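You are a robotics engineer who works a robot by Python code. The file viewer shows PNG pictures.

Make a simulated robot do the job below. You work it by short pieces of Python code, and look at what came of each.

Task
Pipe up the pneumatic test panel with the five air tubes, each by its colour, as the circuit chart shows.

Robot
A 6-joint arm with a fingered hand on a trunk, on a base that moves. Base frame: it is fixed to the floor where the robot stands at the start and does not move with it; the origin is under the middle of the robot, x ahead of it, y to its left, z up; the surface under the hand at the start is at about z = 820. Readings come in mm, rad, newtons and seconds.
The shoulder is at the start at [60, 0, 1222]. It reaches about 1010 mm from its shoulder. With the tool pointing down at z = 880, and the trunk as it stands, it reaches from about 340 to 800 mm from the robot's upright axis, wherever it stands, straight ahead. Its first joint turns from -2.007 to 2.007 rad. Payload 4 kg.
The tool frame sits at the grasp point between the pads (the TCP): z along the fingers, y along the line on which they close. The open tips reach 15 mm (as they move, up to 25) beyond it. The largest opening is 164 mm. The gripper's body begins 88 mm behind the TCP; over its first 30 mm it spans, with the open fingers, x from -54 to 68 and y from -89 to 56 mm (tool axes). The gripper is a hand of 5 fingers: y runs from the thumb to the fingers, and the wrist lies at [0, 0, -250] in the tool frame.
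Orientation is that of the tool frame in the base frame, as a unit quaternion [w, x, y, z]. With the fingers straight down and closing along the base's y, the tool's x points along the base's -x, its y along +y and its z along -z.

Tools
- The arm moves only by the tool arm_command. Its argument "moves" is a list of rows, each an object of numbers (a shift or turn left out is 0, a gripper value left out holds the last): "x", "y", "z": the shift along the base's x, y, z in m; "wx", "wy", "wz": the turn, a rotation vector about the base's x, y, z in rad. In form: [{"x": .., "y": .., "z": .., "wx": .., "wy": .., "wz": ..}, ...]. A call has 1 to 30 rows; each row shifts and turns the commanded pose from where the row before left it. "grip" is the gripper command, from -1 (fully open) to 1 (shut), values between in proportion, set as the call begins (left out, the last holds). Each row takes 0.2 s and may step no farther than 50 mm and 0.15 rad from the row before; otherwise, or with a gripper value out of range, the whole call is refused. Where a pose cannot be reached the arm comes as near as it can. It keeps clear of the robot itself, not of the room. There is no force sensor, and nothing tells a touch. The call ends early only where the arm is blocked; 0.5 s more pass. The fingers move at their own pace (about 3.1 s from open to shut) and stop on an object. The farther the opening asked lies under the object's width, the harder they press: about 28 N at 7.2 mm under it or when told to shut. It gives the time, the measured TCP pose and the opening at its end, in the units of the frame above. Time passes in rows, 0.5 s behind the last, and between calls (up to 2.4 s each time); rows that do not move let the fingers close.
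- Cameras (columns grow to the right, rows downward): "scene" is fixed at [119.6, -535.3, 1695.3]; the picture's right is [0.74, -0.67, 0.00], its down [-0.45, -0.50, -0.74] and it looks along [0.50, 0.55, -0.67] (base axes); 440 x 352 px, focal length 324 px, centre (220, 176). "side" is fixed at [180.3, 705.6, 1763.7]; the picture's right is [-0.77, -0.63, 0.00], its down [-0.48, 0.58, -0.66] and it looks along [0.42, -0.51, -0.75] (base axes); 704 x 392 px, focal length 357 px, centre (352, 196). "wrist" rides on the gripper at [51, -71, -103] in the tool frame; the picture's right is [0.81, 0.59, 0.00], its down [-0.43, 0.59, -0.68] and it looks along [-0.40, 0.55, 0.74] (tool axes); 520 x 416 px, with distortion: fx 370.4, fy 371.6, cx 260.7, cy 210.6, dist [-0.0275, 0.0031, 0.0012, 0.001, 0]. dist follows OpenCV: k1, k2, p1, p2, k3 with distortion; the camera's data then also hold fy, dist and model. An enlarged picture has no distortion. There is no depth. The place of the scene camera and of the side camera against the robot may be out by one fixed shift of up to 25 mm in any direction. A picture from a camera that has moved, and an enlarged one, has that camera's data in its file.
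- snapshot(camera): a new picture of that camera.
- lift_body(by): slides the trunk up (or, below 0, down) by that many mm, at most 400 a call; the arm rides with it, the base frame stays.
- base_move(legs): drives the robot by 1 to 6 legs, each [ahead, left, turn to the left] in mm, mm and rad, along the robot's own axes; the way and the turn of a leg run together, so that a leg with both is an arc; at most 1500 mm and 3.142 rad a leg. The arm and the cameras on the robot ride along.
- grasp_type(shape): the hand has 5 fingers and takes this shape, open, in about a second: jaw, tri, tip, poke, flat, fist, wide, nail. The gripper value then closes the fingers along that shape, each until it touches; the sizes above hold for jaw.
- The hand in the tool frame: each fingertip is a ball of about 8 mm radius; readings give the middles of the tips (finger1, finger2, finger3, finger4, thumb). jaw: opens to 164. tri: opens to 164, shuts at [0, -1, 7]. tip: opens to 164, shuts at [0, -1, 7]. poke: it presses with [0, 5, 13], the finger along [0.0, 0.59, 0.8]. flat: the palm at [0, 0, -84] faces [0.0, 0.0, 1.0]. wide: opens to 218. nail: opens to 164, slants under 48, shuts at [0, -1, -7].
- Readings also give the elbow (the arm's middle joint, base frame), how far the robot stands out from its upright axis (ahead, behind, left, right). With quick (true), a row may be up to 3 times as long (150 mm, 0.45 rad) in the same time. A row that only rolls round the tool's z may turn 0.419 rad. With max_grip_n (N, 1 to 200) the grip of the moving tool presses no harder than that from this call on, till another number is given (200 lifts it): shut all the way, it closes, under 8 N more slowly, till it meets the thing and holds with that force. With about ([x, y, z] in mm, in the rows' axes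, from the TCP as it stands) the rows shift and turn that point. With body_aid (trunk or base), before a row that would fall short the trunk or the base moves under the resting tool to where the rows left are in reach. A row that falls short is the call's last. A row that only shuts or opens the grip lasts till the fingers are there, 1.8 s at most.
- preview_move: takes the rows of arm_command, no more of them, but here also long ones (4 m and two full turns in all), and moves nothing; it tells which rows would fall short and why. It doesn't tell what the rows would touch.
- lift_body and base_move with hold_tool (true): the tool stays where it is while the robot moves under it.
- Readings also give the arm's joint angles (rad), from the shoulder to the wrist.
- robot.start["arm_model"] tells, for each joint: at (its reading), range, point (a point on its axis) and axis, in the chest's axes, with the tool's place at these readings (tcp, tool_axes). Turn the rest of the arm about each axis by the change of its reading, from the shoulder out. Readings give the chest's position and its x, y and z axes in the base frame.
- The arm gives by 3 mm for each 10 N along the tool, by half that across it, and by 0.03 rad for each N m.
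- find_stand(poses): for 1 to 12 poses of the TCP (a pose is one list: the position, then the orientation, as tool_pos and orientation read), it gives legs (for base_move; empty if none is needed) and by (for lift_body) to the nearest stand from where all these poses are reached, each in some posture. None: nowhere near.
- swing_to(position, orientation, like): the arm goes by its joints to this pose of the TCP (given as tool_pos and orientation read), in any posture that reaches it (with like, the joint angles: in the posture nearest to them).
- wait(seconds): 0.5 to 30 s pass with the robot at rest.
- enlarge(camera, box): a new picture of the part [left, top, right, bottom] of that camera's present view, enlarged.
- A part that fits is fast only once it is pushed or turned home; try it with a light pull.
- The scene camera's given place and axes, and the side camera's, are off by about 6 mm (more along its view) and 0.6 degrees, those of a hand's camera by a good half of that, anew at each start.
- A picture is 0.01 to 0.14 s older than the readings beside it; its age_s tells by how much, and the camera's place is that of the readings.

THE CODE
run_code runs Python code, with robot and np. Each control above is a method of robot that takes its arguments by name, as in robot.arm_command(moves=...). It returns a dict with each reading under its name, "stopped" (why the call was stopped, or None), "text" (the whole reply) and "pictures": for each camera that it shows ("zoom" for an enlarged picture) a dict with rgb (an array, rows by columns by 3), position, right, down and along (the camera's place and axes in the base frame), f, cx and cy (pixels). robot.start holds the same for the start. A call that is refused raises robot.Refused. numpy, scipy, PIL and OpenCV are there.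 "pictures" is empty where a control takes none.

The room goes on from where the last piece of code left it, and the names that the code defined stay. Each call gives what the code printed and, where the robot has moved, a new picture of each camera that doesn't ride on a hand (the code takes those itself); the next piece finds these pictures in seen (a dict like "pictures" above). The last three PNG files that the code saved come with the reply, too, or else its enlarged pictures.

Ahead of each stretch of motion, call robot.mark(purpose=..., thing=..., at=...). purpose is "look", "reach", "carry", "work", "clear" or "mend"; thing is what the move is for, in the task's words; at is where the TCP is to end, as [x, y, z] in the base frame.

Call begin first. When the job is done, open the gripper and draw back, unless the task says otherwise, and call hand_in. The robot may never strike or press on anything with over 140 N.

Request:
begin()

```text
The code runs in /workdir/runs/start0.
t: 0.0
tool_pos: [445.1, 147.4, 1253.1]
orientation: [0.0, 0.0, 1.0, -0.001]
grip_width: 164.0
shape: jaw
fingertips: [[84.6, -28.2, 6.6], [53.1, 73.2, 6.8], [-53.3, 72.8, 7.8], [-85.6, -28.3, 6.4], [0.1, -90.0, 7.0]]
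joint angles: [-0.363, -0.079, 0.0, 1.929, 0.0, 1.292, -1.208]
elbow: [72.8, 3.8, 1576.0]
trunk travel left (down, up): [-750.0, 240.0]
robot x, y, heading: [2.2, 3.2, 0.002]
stands out: [541.0, 308.0, 308.0, 308.0]
chest position: [0.5, 1.3, 1221.4]
chest axes: [[1.0, 0.0, -0.0006], [0.0, 1.0, -0.0012], [0.0006, 0.0012, 1.0]]
at 0 s; pictures: scene, side
```

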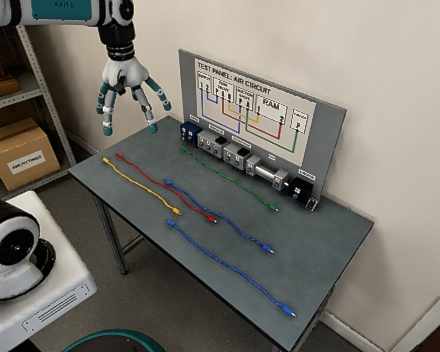

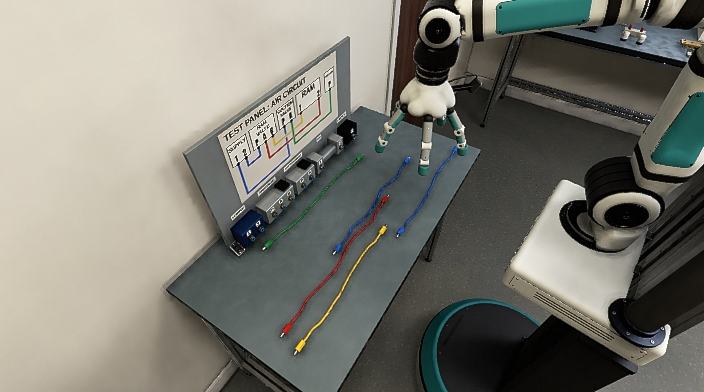

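```python
import numpy as np, cv2
from PIL import Image
print(robot.start.keys())
print(robot.start['arm_model'])
for k,v in robot.start['pictures'].items():
    print(k,{a:b for a,b in v.items() if a!='rgb'})
def save(p,name,scale=1):
    im=Image.fromarray(p['rgb'] if isinstance(p,dict) else p)
    if scale!=1: im=im.resize((int(im.width*scale),int(im.height*scale)),Image.LANCZOS)
    im.save(name)
z1=robot.enlarge(camera='scene',box=[180,45,330,165])
print(z1['text'])
z=z1['pictures']['zoom']; print({a:b for a,b in z.items() if a!='rgb'}, z['rgb'].shape)
save(z,'a.png')
z2=robot.enlarge(camera='side',box=[200,50,360,210])['pictures']['zoom']; save(z2,'b.png')
w=robot.snapshot(camera='wrist'); print(w['text']); save(w['pictures']['wrist'],'c.png',2)
```

```text
dict_keys(['stopped', 'text', 't', 'tool_pos', 'orientation', 'grip_width', 'shape', 'fingertips', 'joint angles', 'elbow', 'trunk travel left (down, up)', 'robot x, y, heading', 'stands out', 'chest position', 'chest axes', 'pictures', 'arm_model'])
{'at': [-0.36285, -0.07871, 0.0, 1.92807, 0.00017, 1.29224, -1.20812], 'range': [[-1.95477, 1.95477], [-0.31416, 2.70526], [0.0, 0.0], [0.03491, 2.56563], [-2.86234, 2.86234], [-1.41372, 1.41372], [-3.00197, 3.00197]], 'point': [[59.3, -1.4, -99.6], [59.2, -1.5, 0.4], [51.4, -4.6, 105.9], [69.4, 2.0, 355.1], [195.6, 50.0, 357.2], [442.8, 143.9, 281.9], [442.8, 144.0, 211.9]], 'axis': [[0.0006, 0.0012, -1.0], [-0.3549, 0.9349, 0.0009], [0.0, 0.0, 0.0], [-0.3549, 0.9349, 0.0009], [0.8991, 0.3416, -0.2738], [-0.3549, 0.9349, 0.0011], [0.0007, 0.0014, -1.0]], 'slides': [False, False, False, False, False, False, False], 'tcp': [442.9, 144.2, 31.9], 'tool_axes': [[-1.0, -0.0001, -0.0007], [-0.0001, 1.0, 0.0014], [0.0007, 0.0014, -1.0]]}
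scene {'position': array([ 119.6, -535.3, 1695.3]), 'right': array([ 0.74  , -0.6726,  0.    ]), 'down': array([-0.4504, -0.4956, -0.7426]), 'along': array([ 0.4995,  0.5495, -0.6697]), 'f': 324.0, 'cx': 220.0, 'cy': 176.0, 'age_s': 0.048}
wrist {'position': array([ 391.7,   76.9, 1356.2]), 'right': array([-0.8087,  0.5882,  0.    ]), 'down': array([0.4332, 0.5956, 0.6764]), 'along': array([ 0.3978,  0.547 , -0.7365]), 'f': 370.4, 'cx': 260.7, 'cy': 210.6, 'fy': 371.6, 'dist': array([-0.0275,  0.0031,  0.0012,  0.001 ,  0.    ]), 'model': 'radial', 'age_s': 0.04}
side {'position': array([ 180.3,  705.6, 1763.7]), 'right': array([-0.7733, -0.634 ,  0.    ]), 'down': array([-0.4772,  0.582 , -0.6584]), 'along': array([ 0.4175, -0.5092, -0.7526]), 'f': 357.1, 'cx': 352.0, 'cy': 196.0, 'age_s': 0.048}
2.93 times; it has an f, cx and cy of its own
{'position': array([ 119.6, -535.3, 1695.3]), 'right': array([ 0.74  , -0.6726,  0.    ]), 'down': array([-0.4504, -0.4956, -0.7426]), 'along': array([ 0.4995,  0.5495, -0.6697]), 'f': 950.4, 'cx': 117.3, 'cy': 384.3, 'age_s': 0.048} (352, 440, 3)
taken
at 0 s; pictures: a.png, b.png, c.png
```

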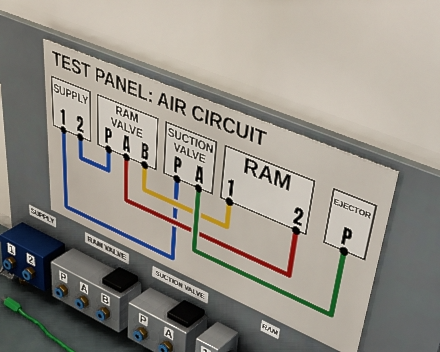

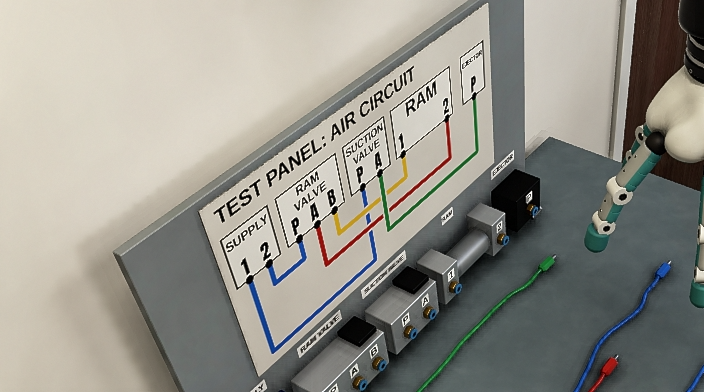

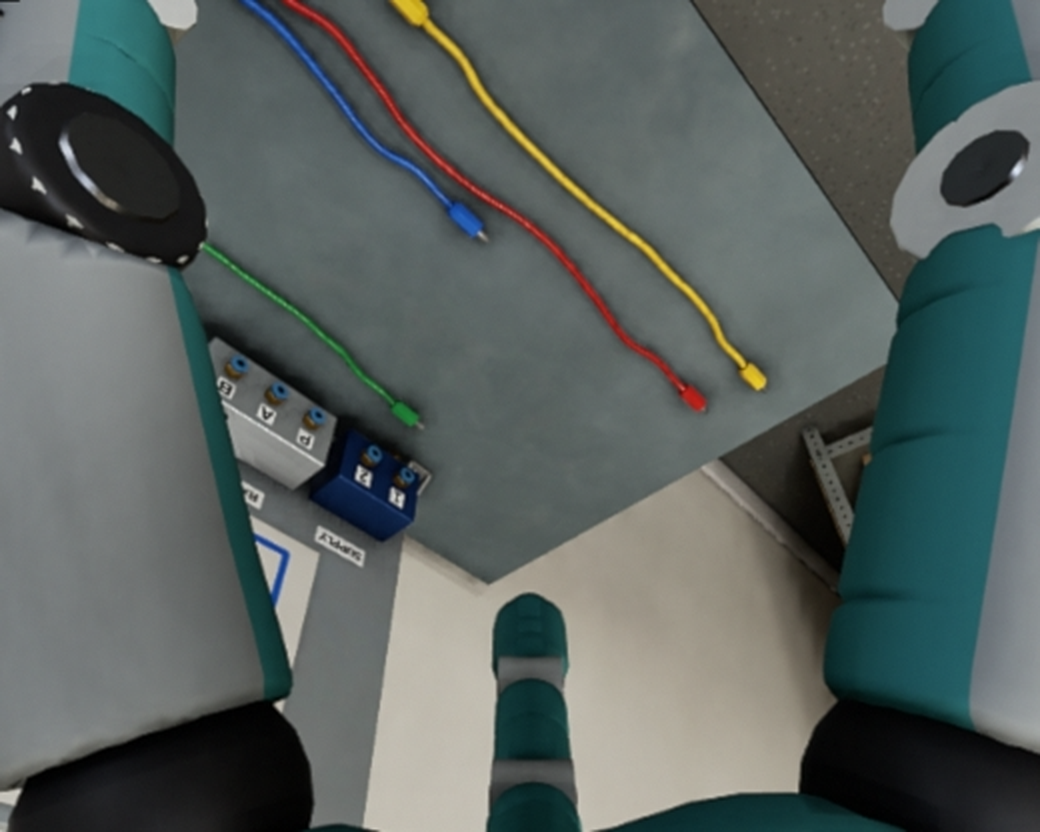

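```python
def zoom(cam,box,name=None,scale=2):
    z=robot.enlarge(camera=cam,box=list(box))['pictures']['zoom']
    if name: save(z,name,scale)
    return z
Z={}
Z['s1']=zoom('scene',[175,110,248,168],'a.png',2.5)
Z['s2']=zoom('scene',[215,135,288,193],'b.png',2.5)
Z['s3']=zoom('scene',[255,160,328,218],'c.png',2.5)
```

```text
at 0 s; pictures: a.png, b.png, c.png
```

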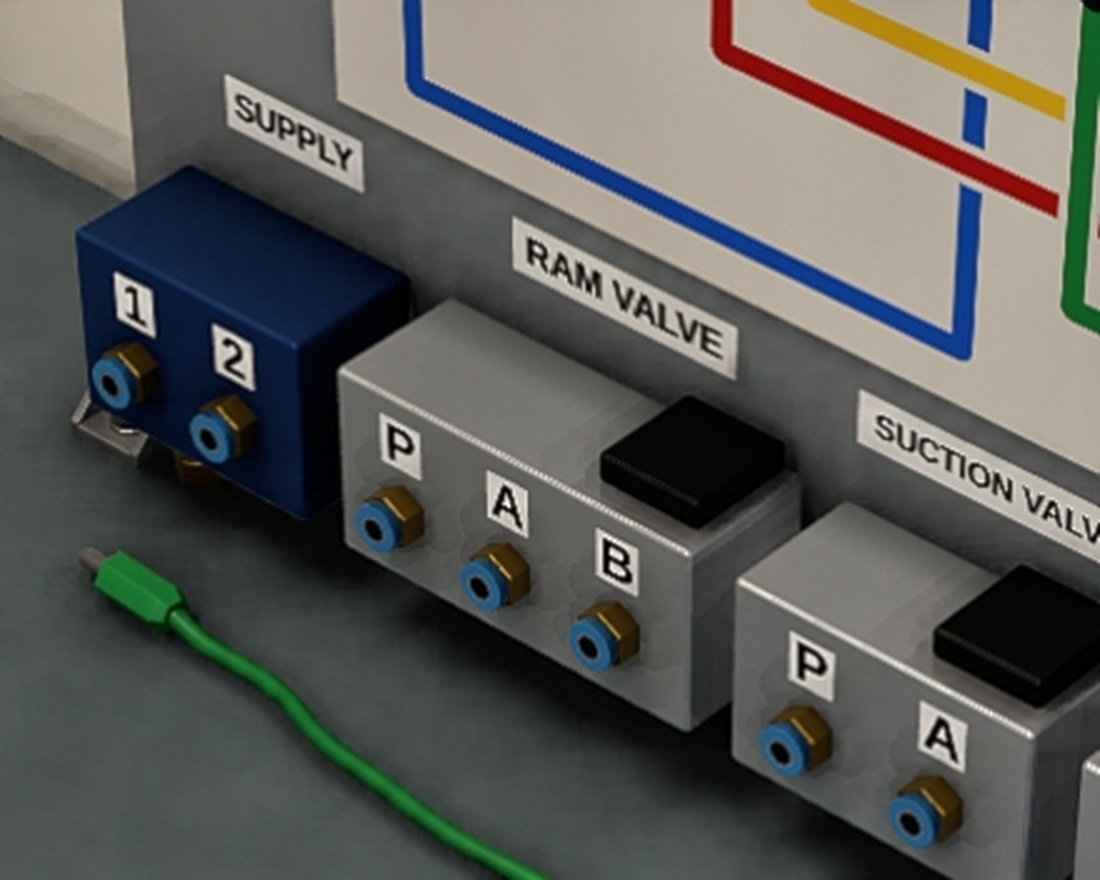

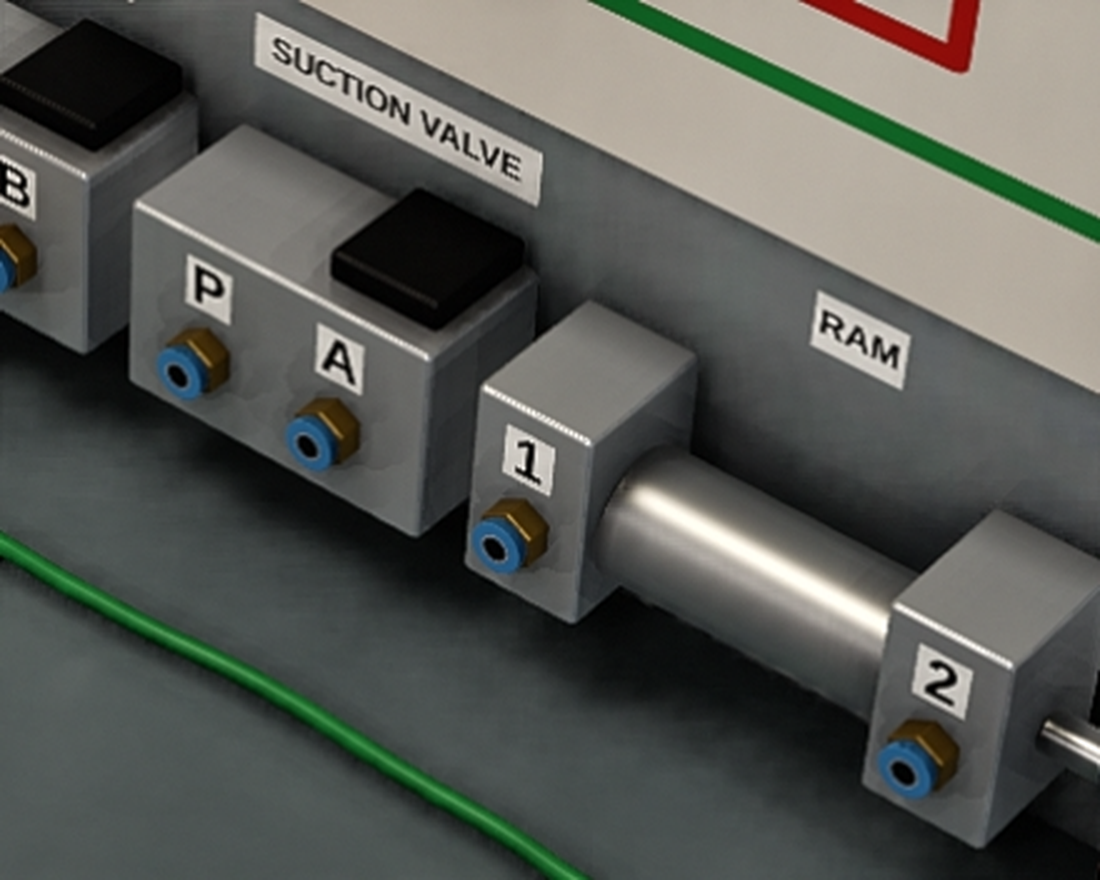

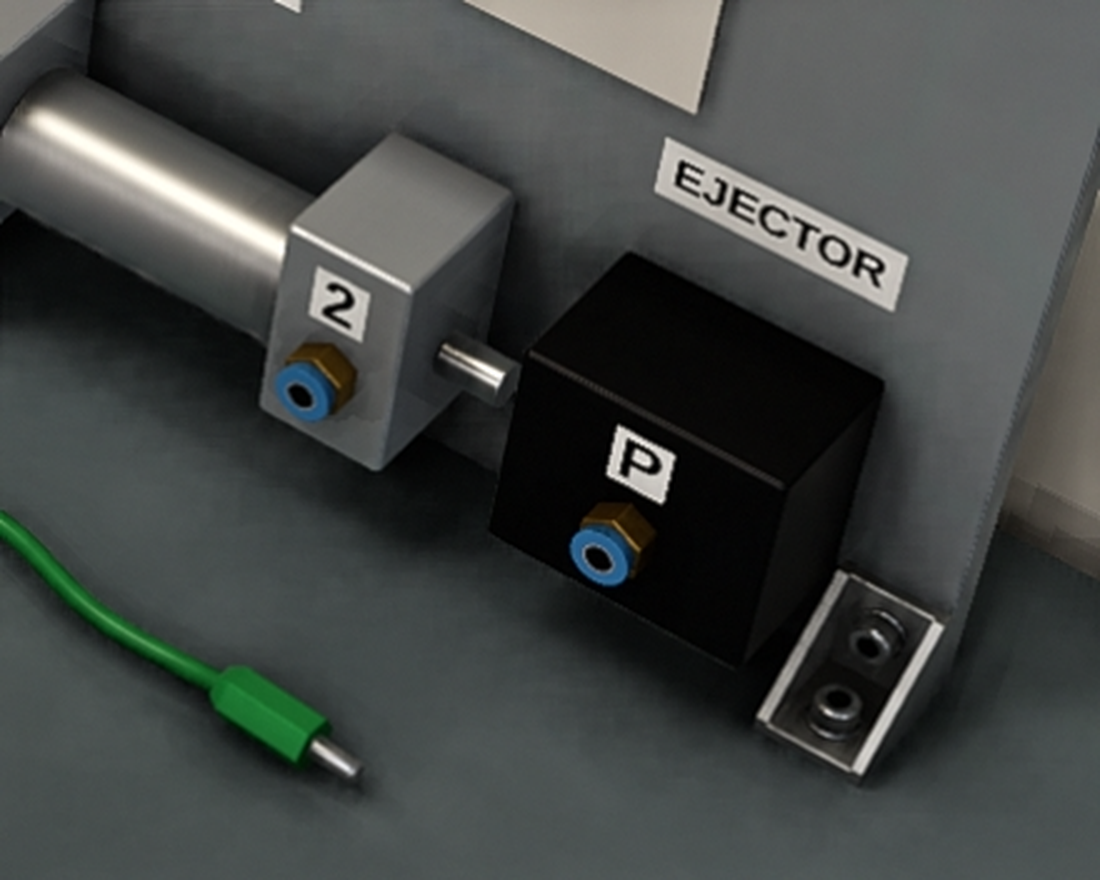

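```python
Z['d1']=zoom('side',[215,190,332,255],'a.png',2)
Z['d2']=zoom('side',[265,118,382,183+20],'b.png',2)
Z['w1']=zoom('wrist',[100,165,230,269],'c.png',2)
for k in Z: print(k,Z[k]['rgb'].shape,Z[k]['f'],Z[k]['cx'],Z[k]['cy'])
```

```text
s1 (352, 440, 3) 1953.0 271.2 399.0
s2 (352, 440, 3) 1953.0 30.1 248.3
s3 (352, 440, 3) 1953.0 -211.0 97.6
d1 (392, 704, 3) 2148.5 824.3 36.5
d2 (392, 704, 3) 1646.7 483.4 359.7
w1 (417, 520, 3) 1468.3 641.7 183.6
at 0 s; pictures: a.png, b.png, c.png
```

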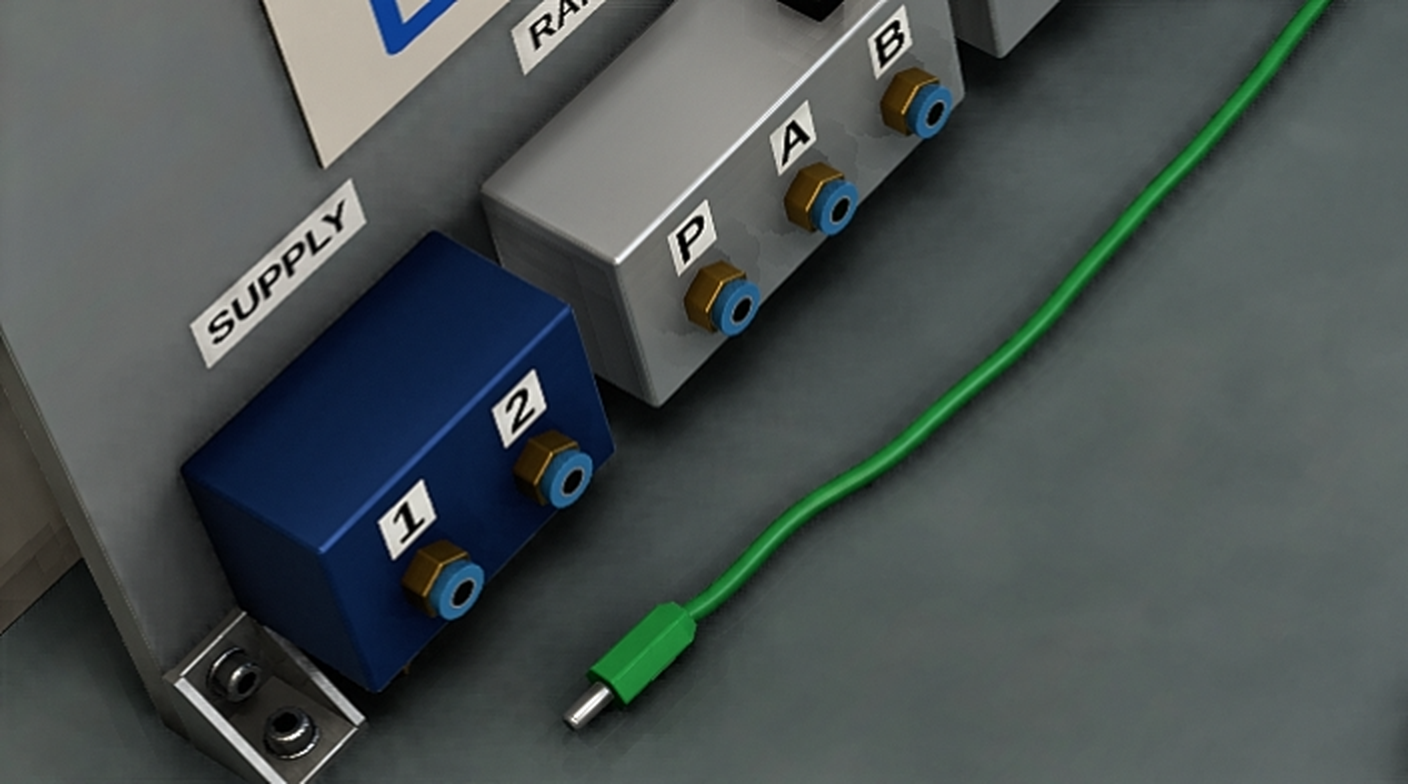

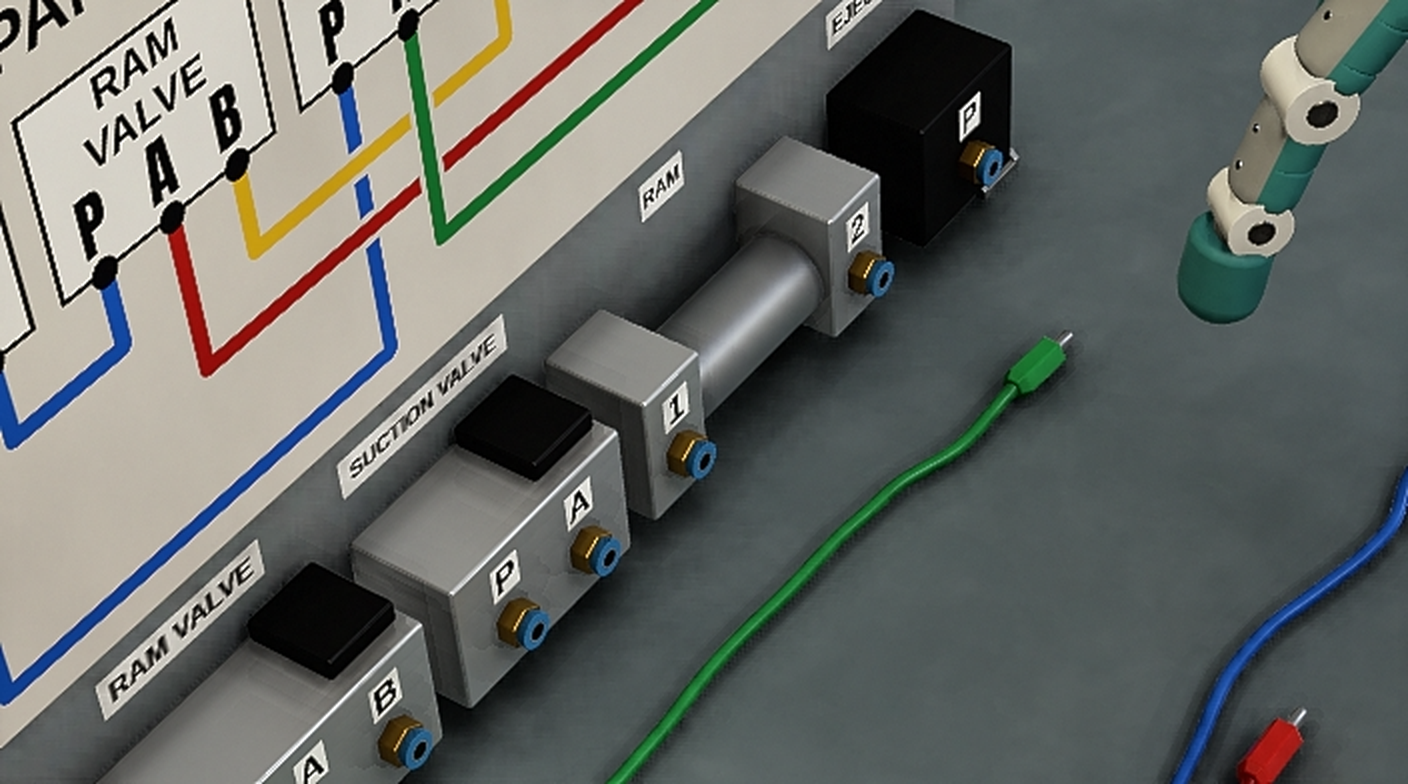

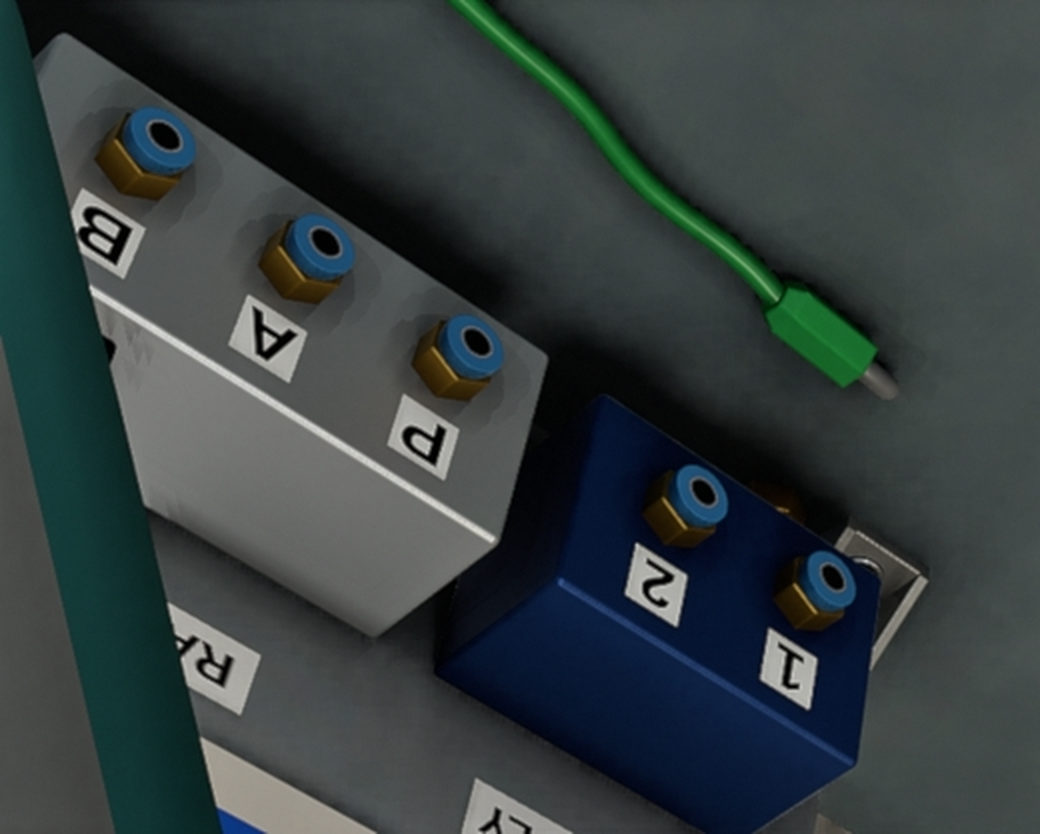

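```python
def ray(p,u,v):
    if 'dist' in p:
        K=np.array([[p['f'],0,p['cx']],[0,p['fy'],p['cy']],[0,0,1]])
        x,y=cv2.undistortPoints(np.array([[[u,v]]],float),K,p['dist'])[0,0]
    else:
        x=(u-p['cx'])/p['f']; y=(v-p['cy'])/p['f']
    d=p['right']*x+p['down']*y+p['along']
    return np.array(p['position'],float),d/np.linalg.norm(d)
def proj(p,X):
    d=np.array(X,float)-p['position']
    x=d@p['right']/(d@p['along']); y=d@p['down']/(d@p['along'])
    if 'dist' in p:
        k1,k2,p1,p2,k3=p['dist']; r2=x*x+y*y; s=1+k1*r2+k2*r2*r2
        x,y=x*s+2*p1*x*y+p2*(r2+2*x*x), y*s+p1*(r2+2*y*y)+2*p2*x*y
        return np.array([x*p['f']+p['cx'],y*p['fy']+p['cy']])
    return np.array([x*p['f']+p['cx'],y*p['f']+p['cy']])
def tri(rs):
    A=np.zeros((3,3));b=np.zeros(3)
    for o,d in rs:
        M=np.eye(3)-np.outer(d,d);A+=M;b+=M@o
    X=np.linalg.solve(A,b)
    return X,[round(float(np.linalg.norm(np.cross(X-o,d))),2) for o,d in rs]
def onz(r,z):
    o,d=r; return o+d*(z-o[2])/d[2]
np.set_printoptions(precision=2,suppress=True,linewidth=150)
obs={'S1':[('s1',110,383,2.5),('d1',462,591,2),('w1',833,579,2)],
'S2':[('s1',208,437,2.5),('d1',571,480,2),('w1',703,492,2)],
'VP':[('s1',374,526,2.5),('d1',741,308,2),('w1',477,342,2)],
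'VA':[('s1',480,585,2.5),('d1',839,208,2),('w1',325,242,2)],
'VB':[('s1',588,646,2.5),('d1',935,112,2),('w1',164,135,2)],
'UP':[('s2',176,373,2.5),('d2',536,631,2)],
'UA':[('s2',306,444,2.5),('d2',609,558,2)],
'R1':[('s2',494,546,2.5),('d2',705,460,2)],
'R2':[('s2',904,771,2.5),('d2',884,278,2)],
'EP':[('s3',597,556,2.5),('d2',993,167,2)]}
for k,v in obs.items():
    print(k,tri([ray(Z[a],u/s,w/s) for a,u,w,s in v]))
    if len(v)==3: print('   ',tri([ray(Z[a],u/s,w/s) for a,u,w,s in v[:2]]))
save(zoom('scene',[90,135,230,247]),'a.png',2.5)
save(zoom('scene',[160,200,310,320]),'b.png',2.5)
save(zoom('side',[240,130,480,370]),'c.png',2.5)
```

```text
S1 (array([778.48, 427.15, 885.96]), [4.55, 5.75, 8.23])
    (array([778.83, 429.37, 891.11]), [2.47, 2.47])
S2 (array([783.14, 387.88, 885.86]), [4.32, 5.9, 8.14])
    (array([783.72, 390.23, 890.69]), [2.59, 2.59])
VP (array([790.29, 323.97, 886.56]), [3.66, 5.83, 7.8])
    (array([791.4 , 326.19, 890.71]), [2.46, 2.46])
VA (array([795.1 , 284.77, 886.37]), [3.21, 5.92, 7.4])
    (array([796.39, 286.88, 890.07]), [2.66, 2.66])
VB (array([799.41, 245.45, 886.41]), [2.76, 5.95, 6.96])
    (array([800.85, 247.39, 889.68]), [2.83, 2.83])
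UP (array([808.98, 181.16, 889.37]), [2.92, 2.92])
UA (array([814.06, 137.72, 889.16]), [2.85, 2.85])
R1 (array([821.25,  77.38, 889.23]), [2.96, 2.96])
R2 (array([836.02, -44.9 , 888.55]), [3.29, 3.29])
EP (array([ 845.71, -126.03,  888.37]), [3.51, 3.51])
at 0 s; pictures: a.png, b.png, c.png
```

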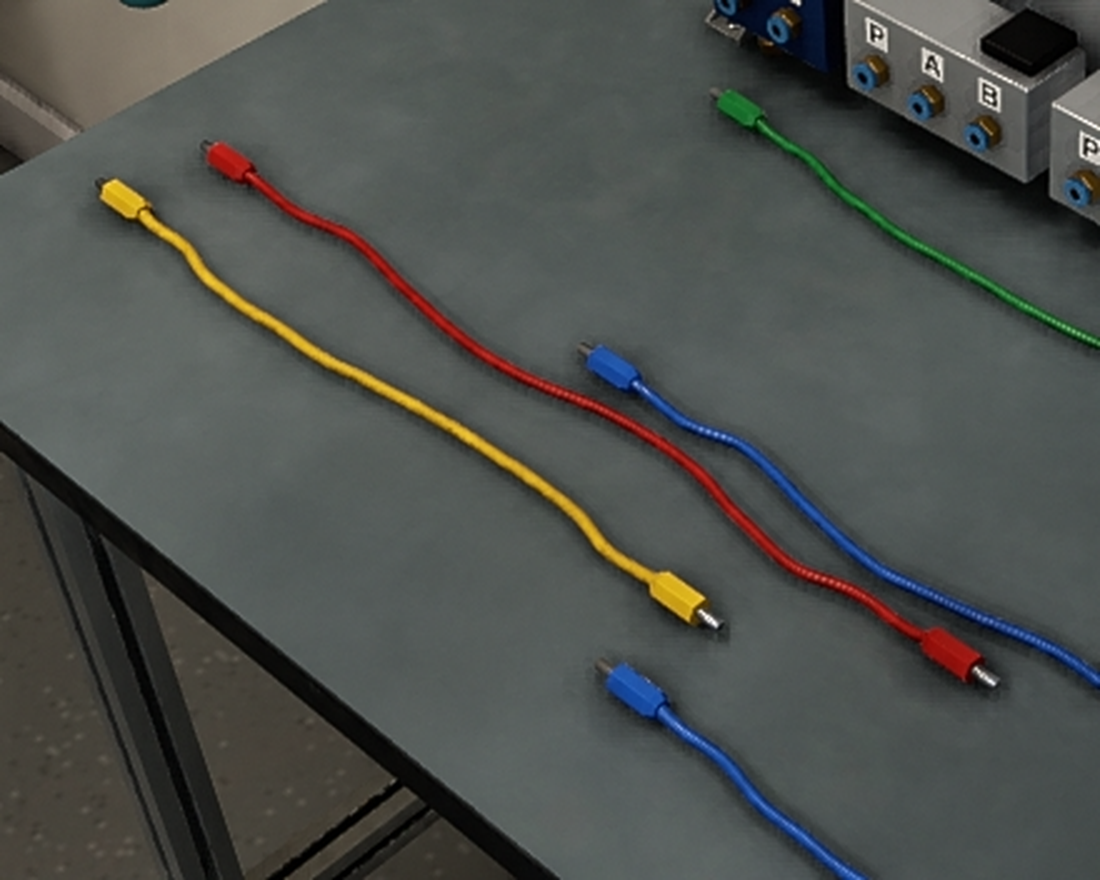

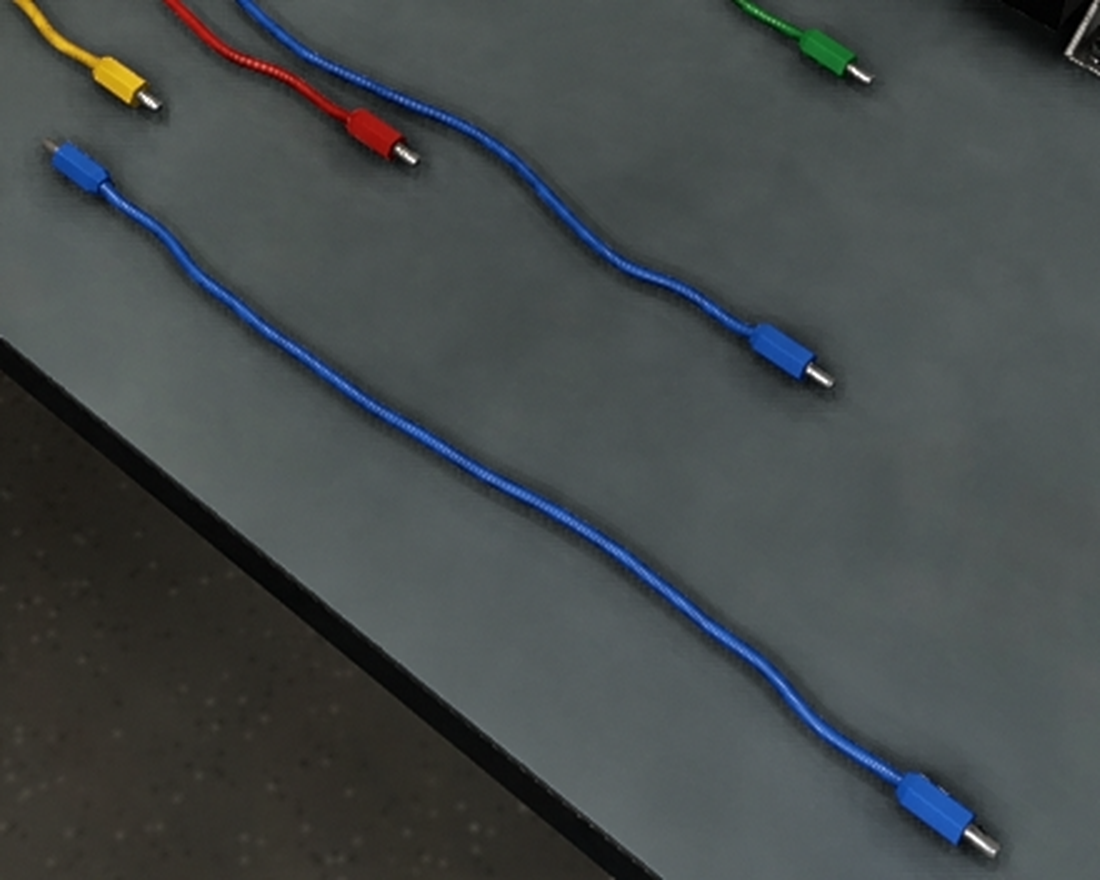

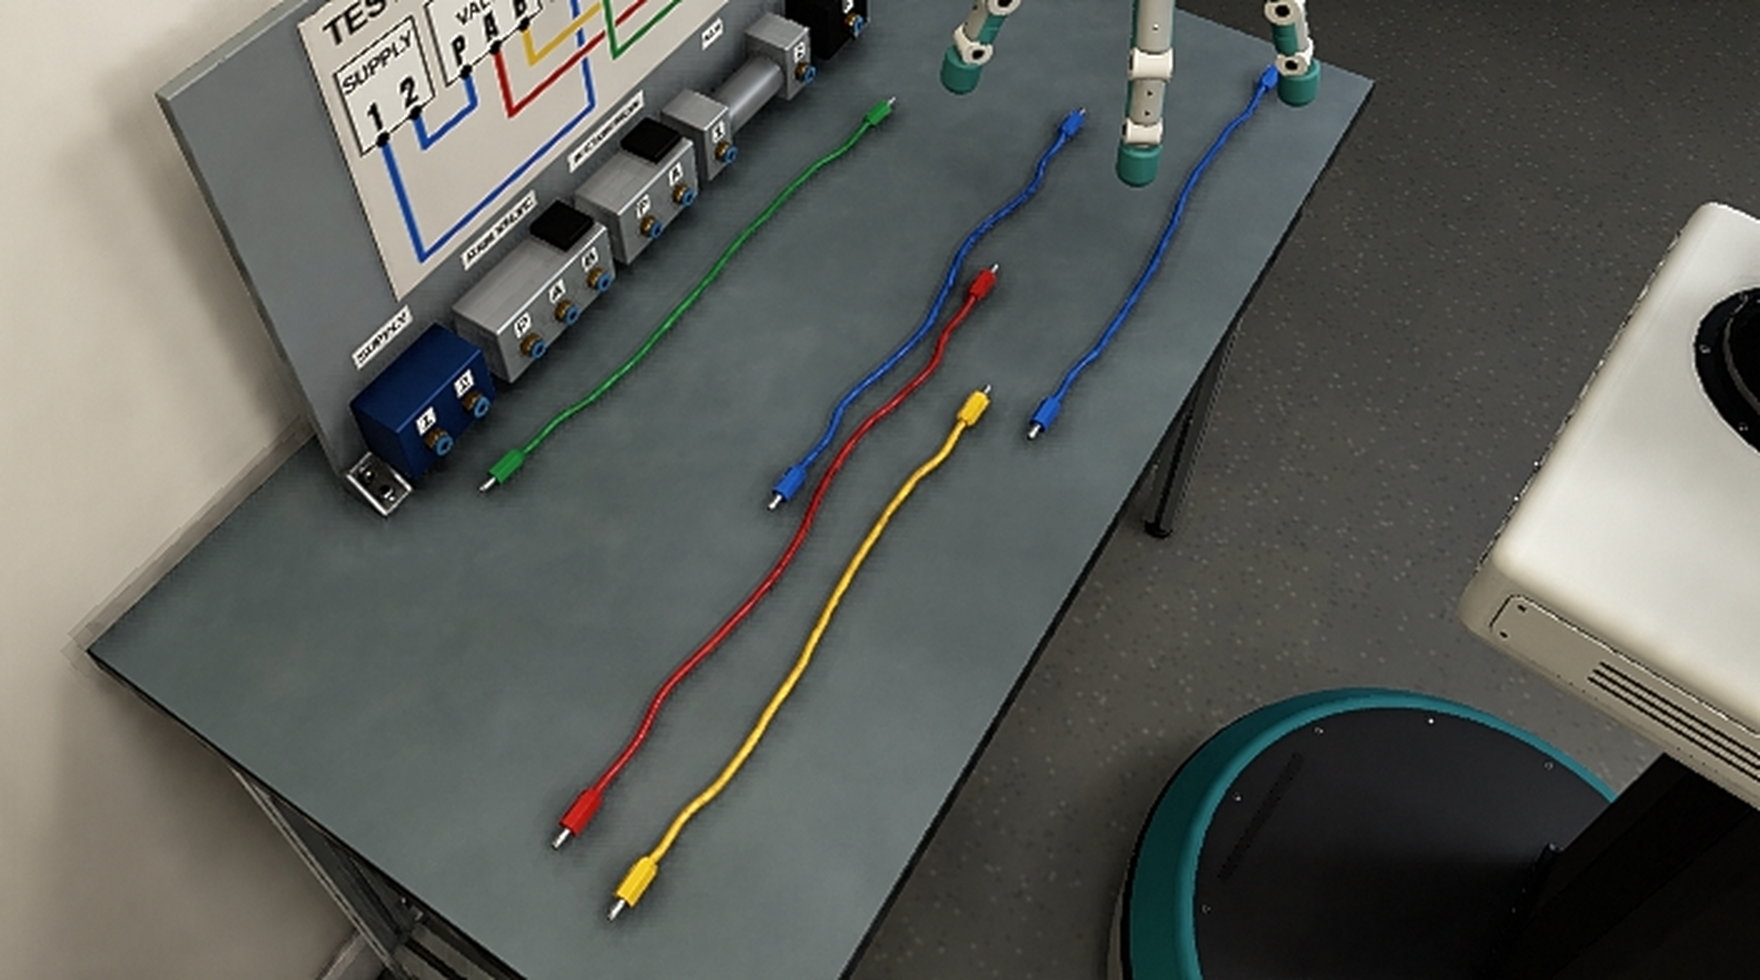

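```python
P0=robot.start['pictures']
def s2full(box,sc,u,v,W):  # coords in saved zoom -> full
    return None
za=zoom('scene',[90,135,230,247]); zb=zoom('scene',[160,200,310,320]); zc=zoom('side',[240,130,480,370])
print(zc['rgb'].shape)
ap={'YL':((za,123,198),(zc,636,882)),'YR':((za,678,598),(zc,974,407)),
'RL':((za,229,161),(zc,581,812)),'RR':((za,951,654),(zc,984,284)),
'AL':((za,612,368),(zc,790,484)),'AR':((zb,783,352),(zc,1072,124)),
'BL':((zb,80,167),(zc,1046,414)),'BR':((zb,935,808),(zc,1268,77)),
'GL':((za,740,107),(zc,506,467)),'GR':((zb,827,52),(zc,878,114))}
PL={}
for k,v in ap.items():
    X,e=tri([ray(p,u/2.5,w/2.5) for p,u,w in v]); PL[k]=X; print(k,X,e)
def zoomat(cam,X,cur=None,mag=6):
    p=cur if cur is not None else P0[cam]
    u,v=proj(p,X); H,W=p['rgb'].shape[:2]
    w=W/mag/2;h=H/mag/2
    l=int(round(min(max(u-w,0),W-2*w)));t=int(round(min(max(v-h,0),H-2*h)))
    return zoom(cam,[l,t,int(l+2*w),int(t+2*h)])
def crop(p,X,r=70,s=3):
    u,v=proj(p,X); u=int(round(u));v=int(round(v))
    im=cv2.copyMakeBorder(p['rgb'],r*3,r*3,r*3,r*3,cv2.BORDER_CONSTANT)
    c=im[v-r+3*r:v+r+3*r,u-r+3*r:u+r+3*r]
    return cv2.resize(c,None,fx=s,fy=s,interpolation=cv2.INTER_CUBIC),(u-r,v-r)
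PZ={}
for cam,fn in (('scene','a.png'),('side','b.png')):
    t=[]
    for k in PL:
        z=zoomat(cam,PL[k]); c,o=crop(z,PL[k],60,3); PZ[cam,k]=(z,o); t.append(c)
    save(np.vstack([np.hstack(t[i:i+4]) if i<8 else np.hstack(t[8:]+[t[0]*0]*2) for i in (0,4,8)]),fn)
```

```text
(392, 704, 3)
YL [470.89 551.9  846.84] [2.45, 2.45]
YR [521.51 131.35 843.76] [3.28, 3.28]
RL [528.19 543.25 846.28] [2.46, 2.46]
RR [589.57  24.67 843.89] [2.71, 2.71]
AL [586.66 274.45 843.68] [2.45, 2.45]
AR [ 640.86 -184.96  842.01] [3.23, 3.23]
BL [475.69 100.99 843.43] [2.44, 2.44]
BR [ 532.16 -356.94  841.95] [4.2, 4.2]
GL [760.51 398.41 845.12] [1.99, 1.99]
GR [787.64 -82.61 841.8 ] [2.87, 2.87]
at 0 s; pictures: a.png, b.png
```

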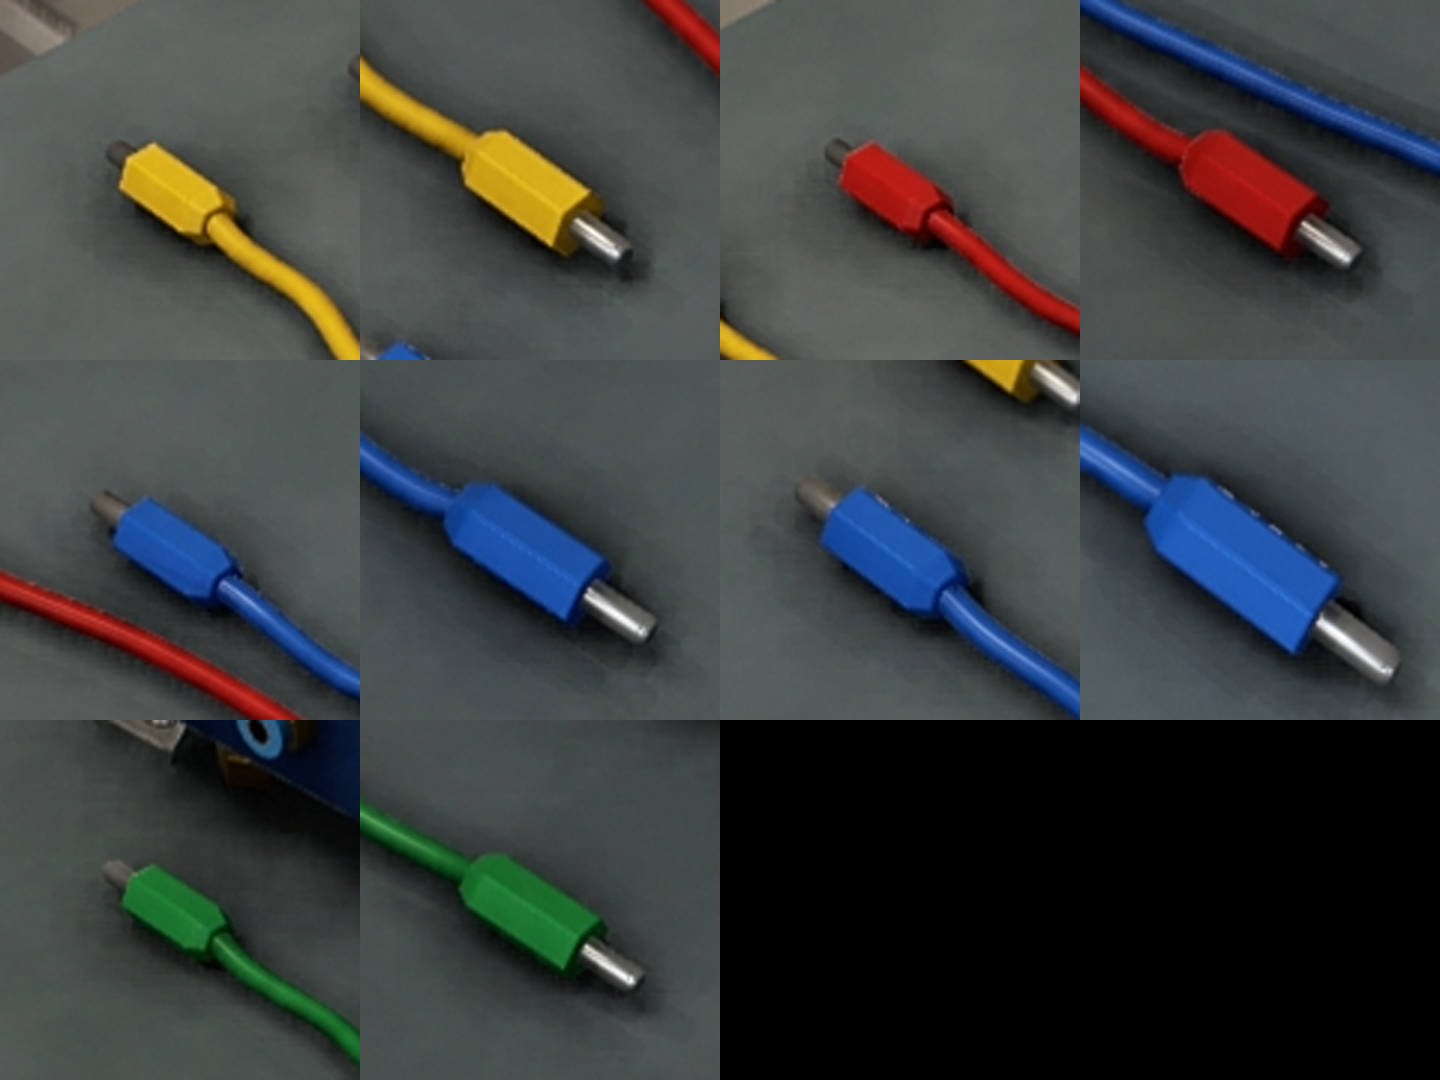

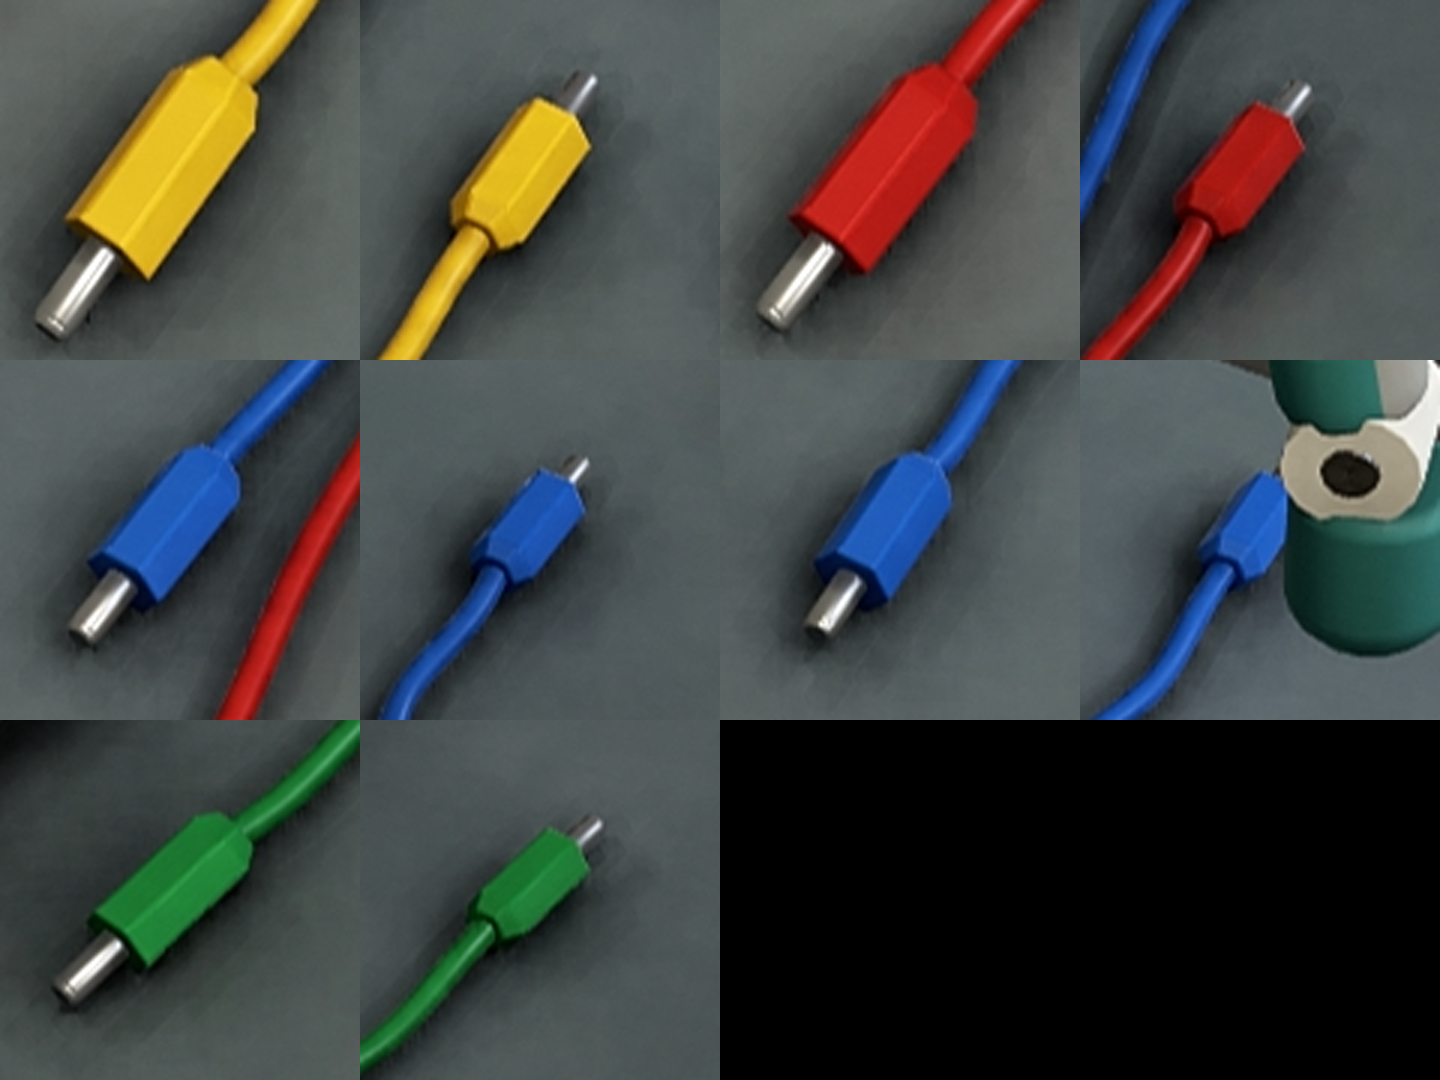

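```python
pts={'sup_top_front_L':[('s1',77,235,2.5),('d1',322,553,2),('w1',855,763,2)],
'sup_top_front_R':[('s1',298,346,2.5),('d1',571,304,2),('w1',562,580,2)],
'sup_top_back_L':[('s1',190,166,2.5),('d1',181,468,2)],
'sup_top_back_R':[('s1',409,276,2.5),('d1',436,230,2),('w1',436,671,2)],
'sup_bot_front_R':[('s1',305,520,2.5),('d1',616,449,2),('w1',602,395,2)],
'val_top_front_L':[('s1',339,369,2.5),('d1',617,263,2),('w1',495,541,2)],
'val_top_back_L':[('s1',451,298,2.5),('d1',482,188,2),('w1',374,637,2)],
'val_bot_front_L':[('s1',345,541,2.5),('d1',658,407,2),('w1',548,356,2)],
'ej_top_back_L':[('s3',630,252,2.5),('d2',828,93,2)],
'ej_top_back_R':[('s3',884,381,2.5),('d2',920,9,2)],
'ej_top_front_L':[('s3',529,353,2.5),('d2',921,132,2)],
'ej_top_front_R':[('s3',783,487,2.5),('d2',1011,44,2)],
'chart_bl':[('s1',338,100,2.5),('d1',324,167,2)],
}
for k,v in pts.items(): print(k,tri([ray(Z[a],u/s,w/s) for a,u,w,s in v[:2]]))
Z['h1']=zoom('scene',[70,40,195,140],'a.png',2.5)
Z['h2']=zoom('side',[340,60,550,180],'b.png',2)
save(robot.snapshot(camera='side')['pictures']['side'],'c.png',2)
```

```text
sup_top_front_L (array([789.21, 453.99, 924.87]), [2.66, 2.66])
sup_top_front_R (array([800.05, 367.26, 925.72]), [2.56, 2.56])
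sup_top_back_L (array([834.41, 459.75, 925.74]), [2.45, 2.45])
sup_top_back_R (array([844.51, 372.92, 925.79]), [2.23, 2.23])
sup_bot_front_R (array([799.01, 367.58, 866.47]), [2.62, 2.62])
val_top_front_L (array([801.41, 351.2 , 925.5 ]), [2.41, 2.41])
val_top_back_L (array([846.17, 356.59, 925.76]), [2.23, 2.23])
val_bot_front_L (array([800.65, 351.74, 866.85]), [2.49, 2.49])
ej_top_back_L (array([900.12, -86.36, 923.45]), [3.46, 3.46])
ej_top_back_R (array([ 907.47, -153.08,  923.4 ]), [3.17, 3.17])
ej_top_front_L (array([855.58, -91.93, 922.74]), [3.45, 3.45])
ej_top_front_R (array([ 862.61, -158.32,  923.52]), [3.65, 3.65])
chart_bl (array([841.24, 396.59, 974.12]), [2.68, 2.68])
at 0 s; pictures: a.png, b.png, c.png
```

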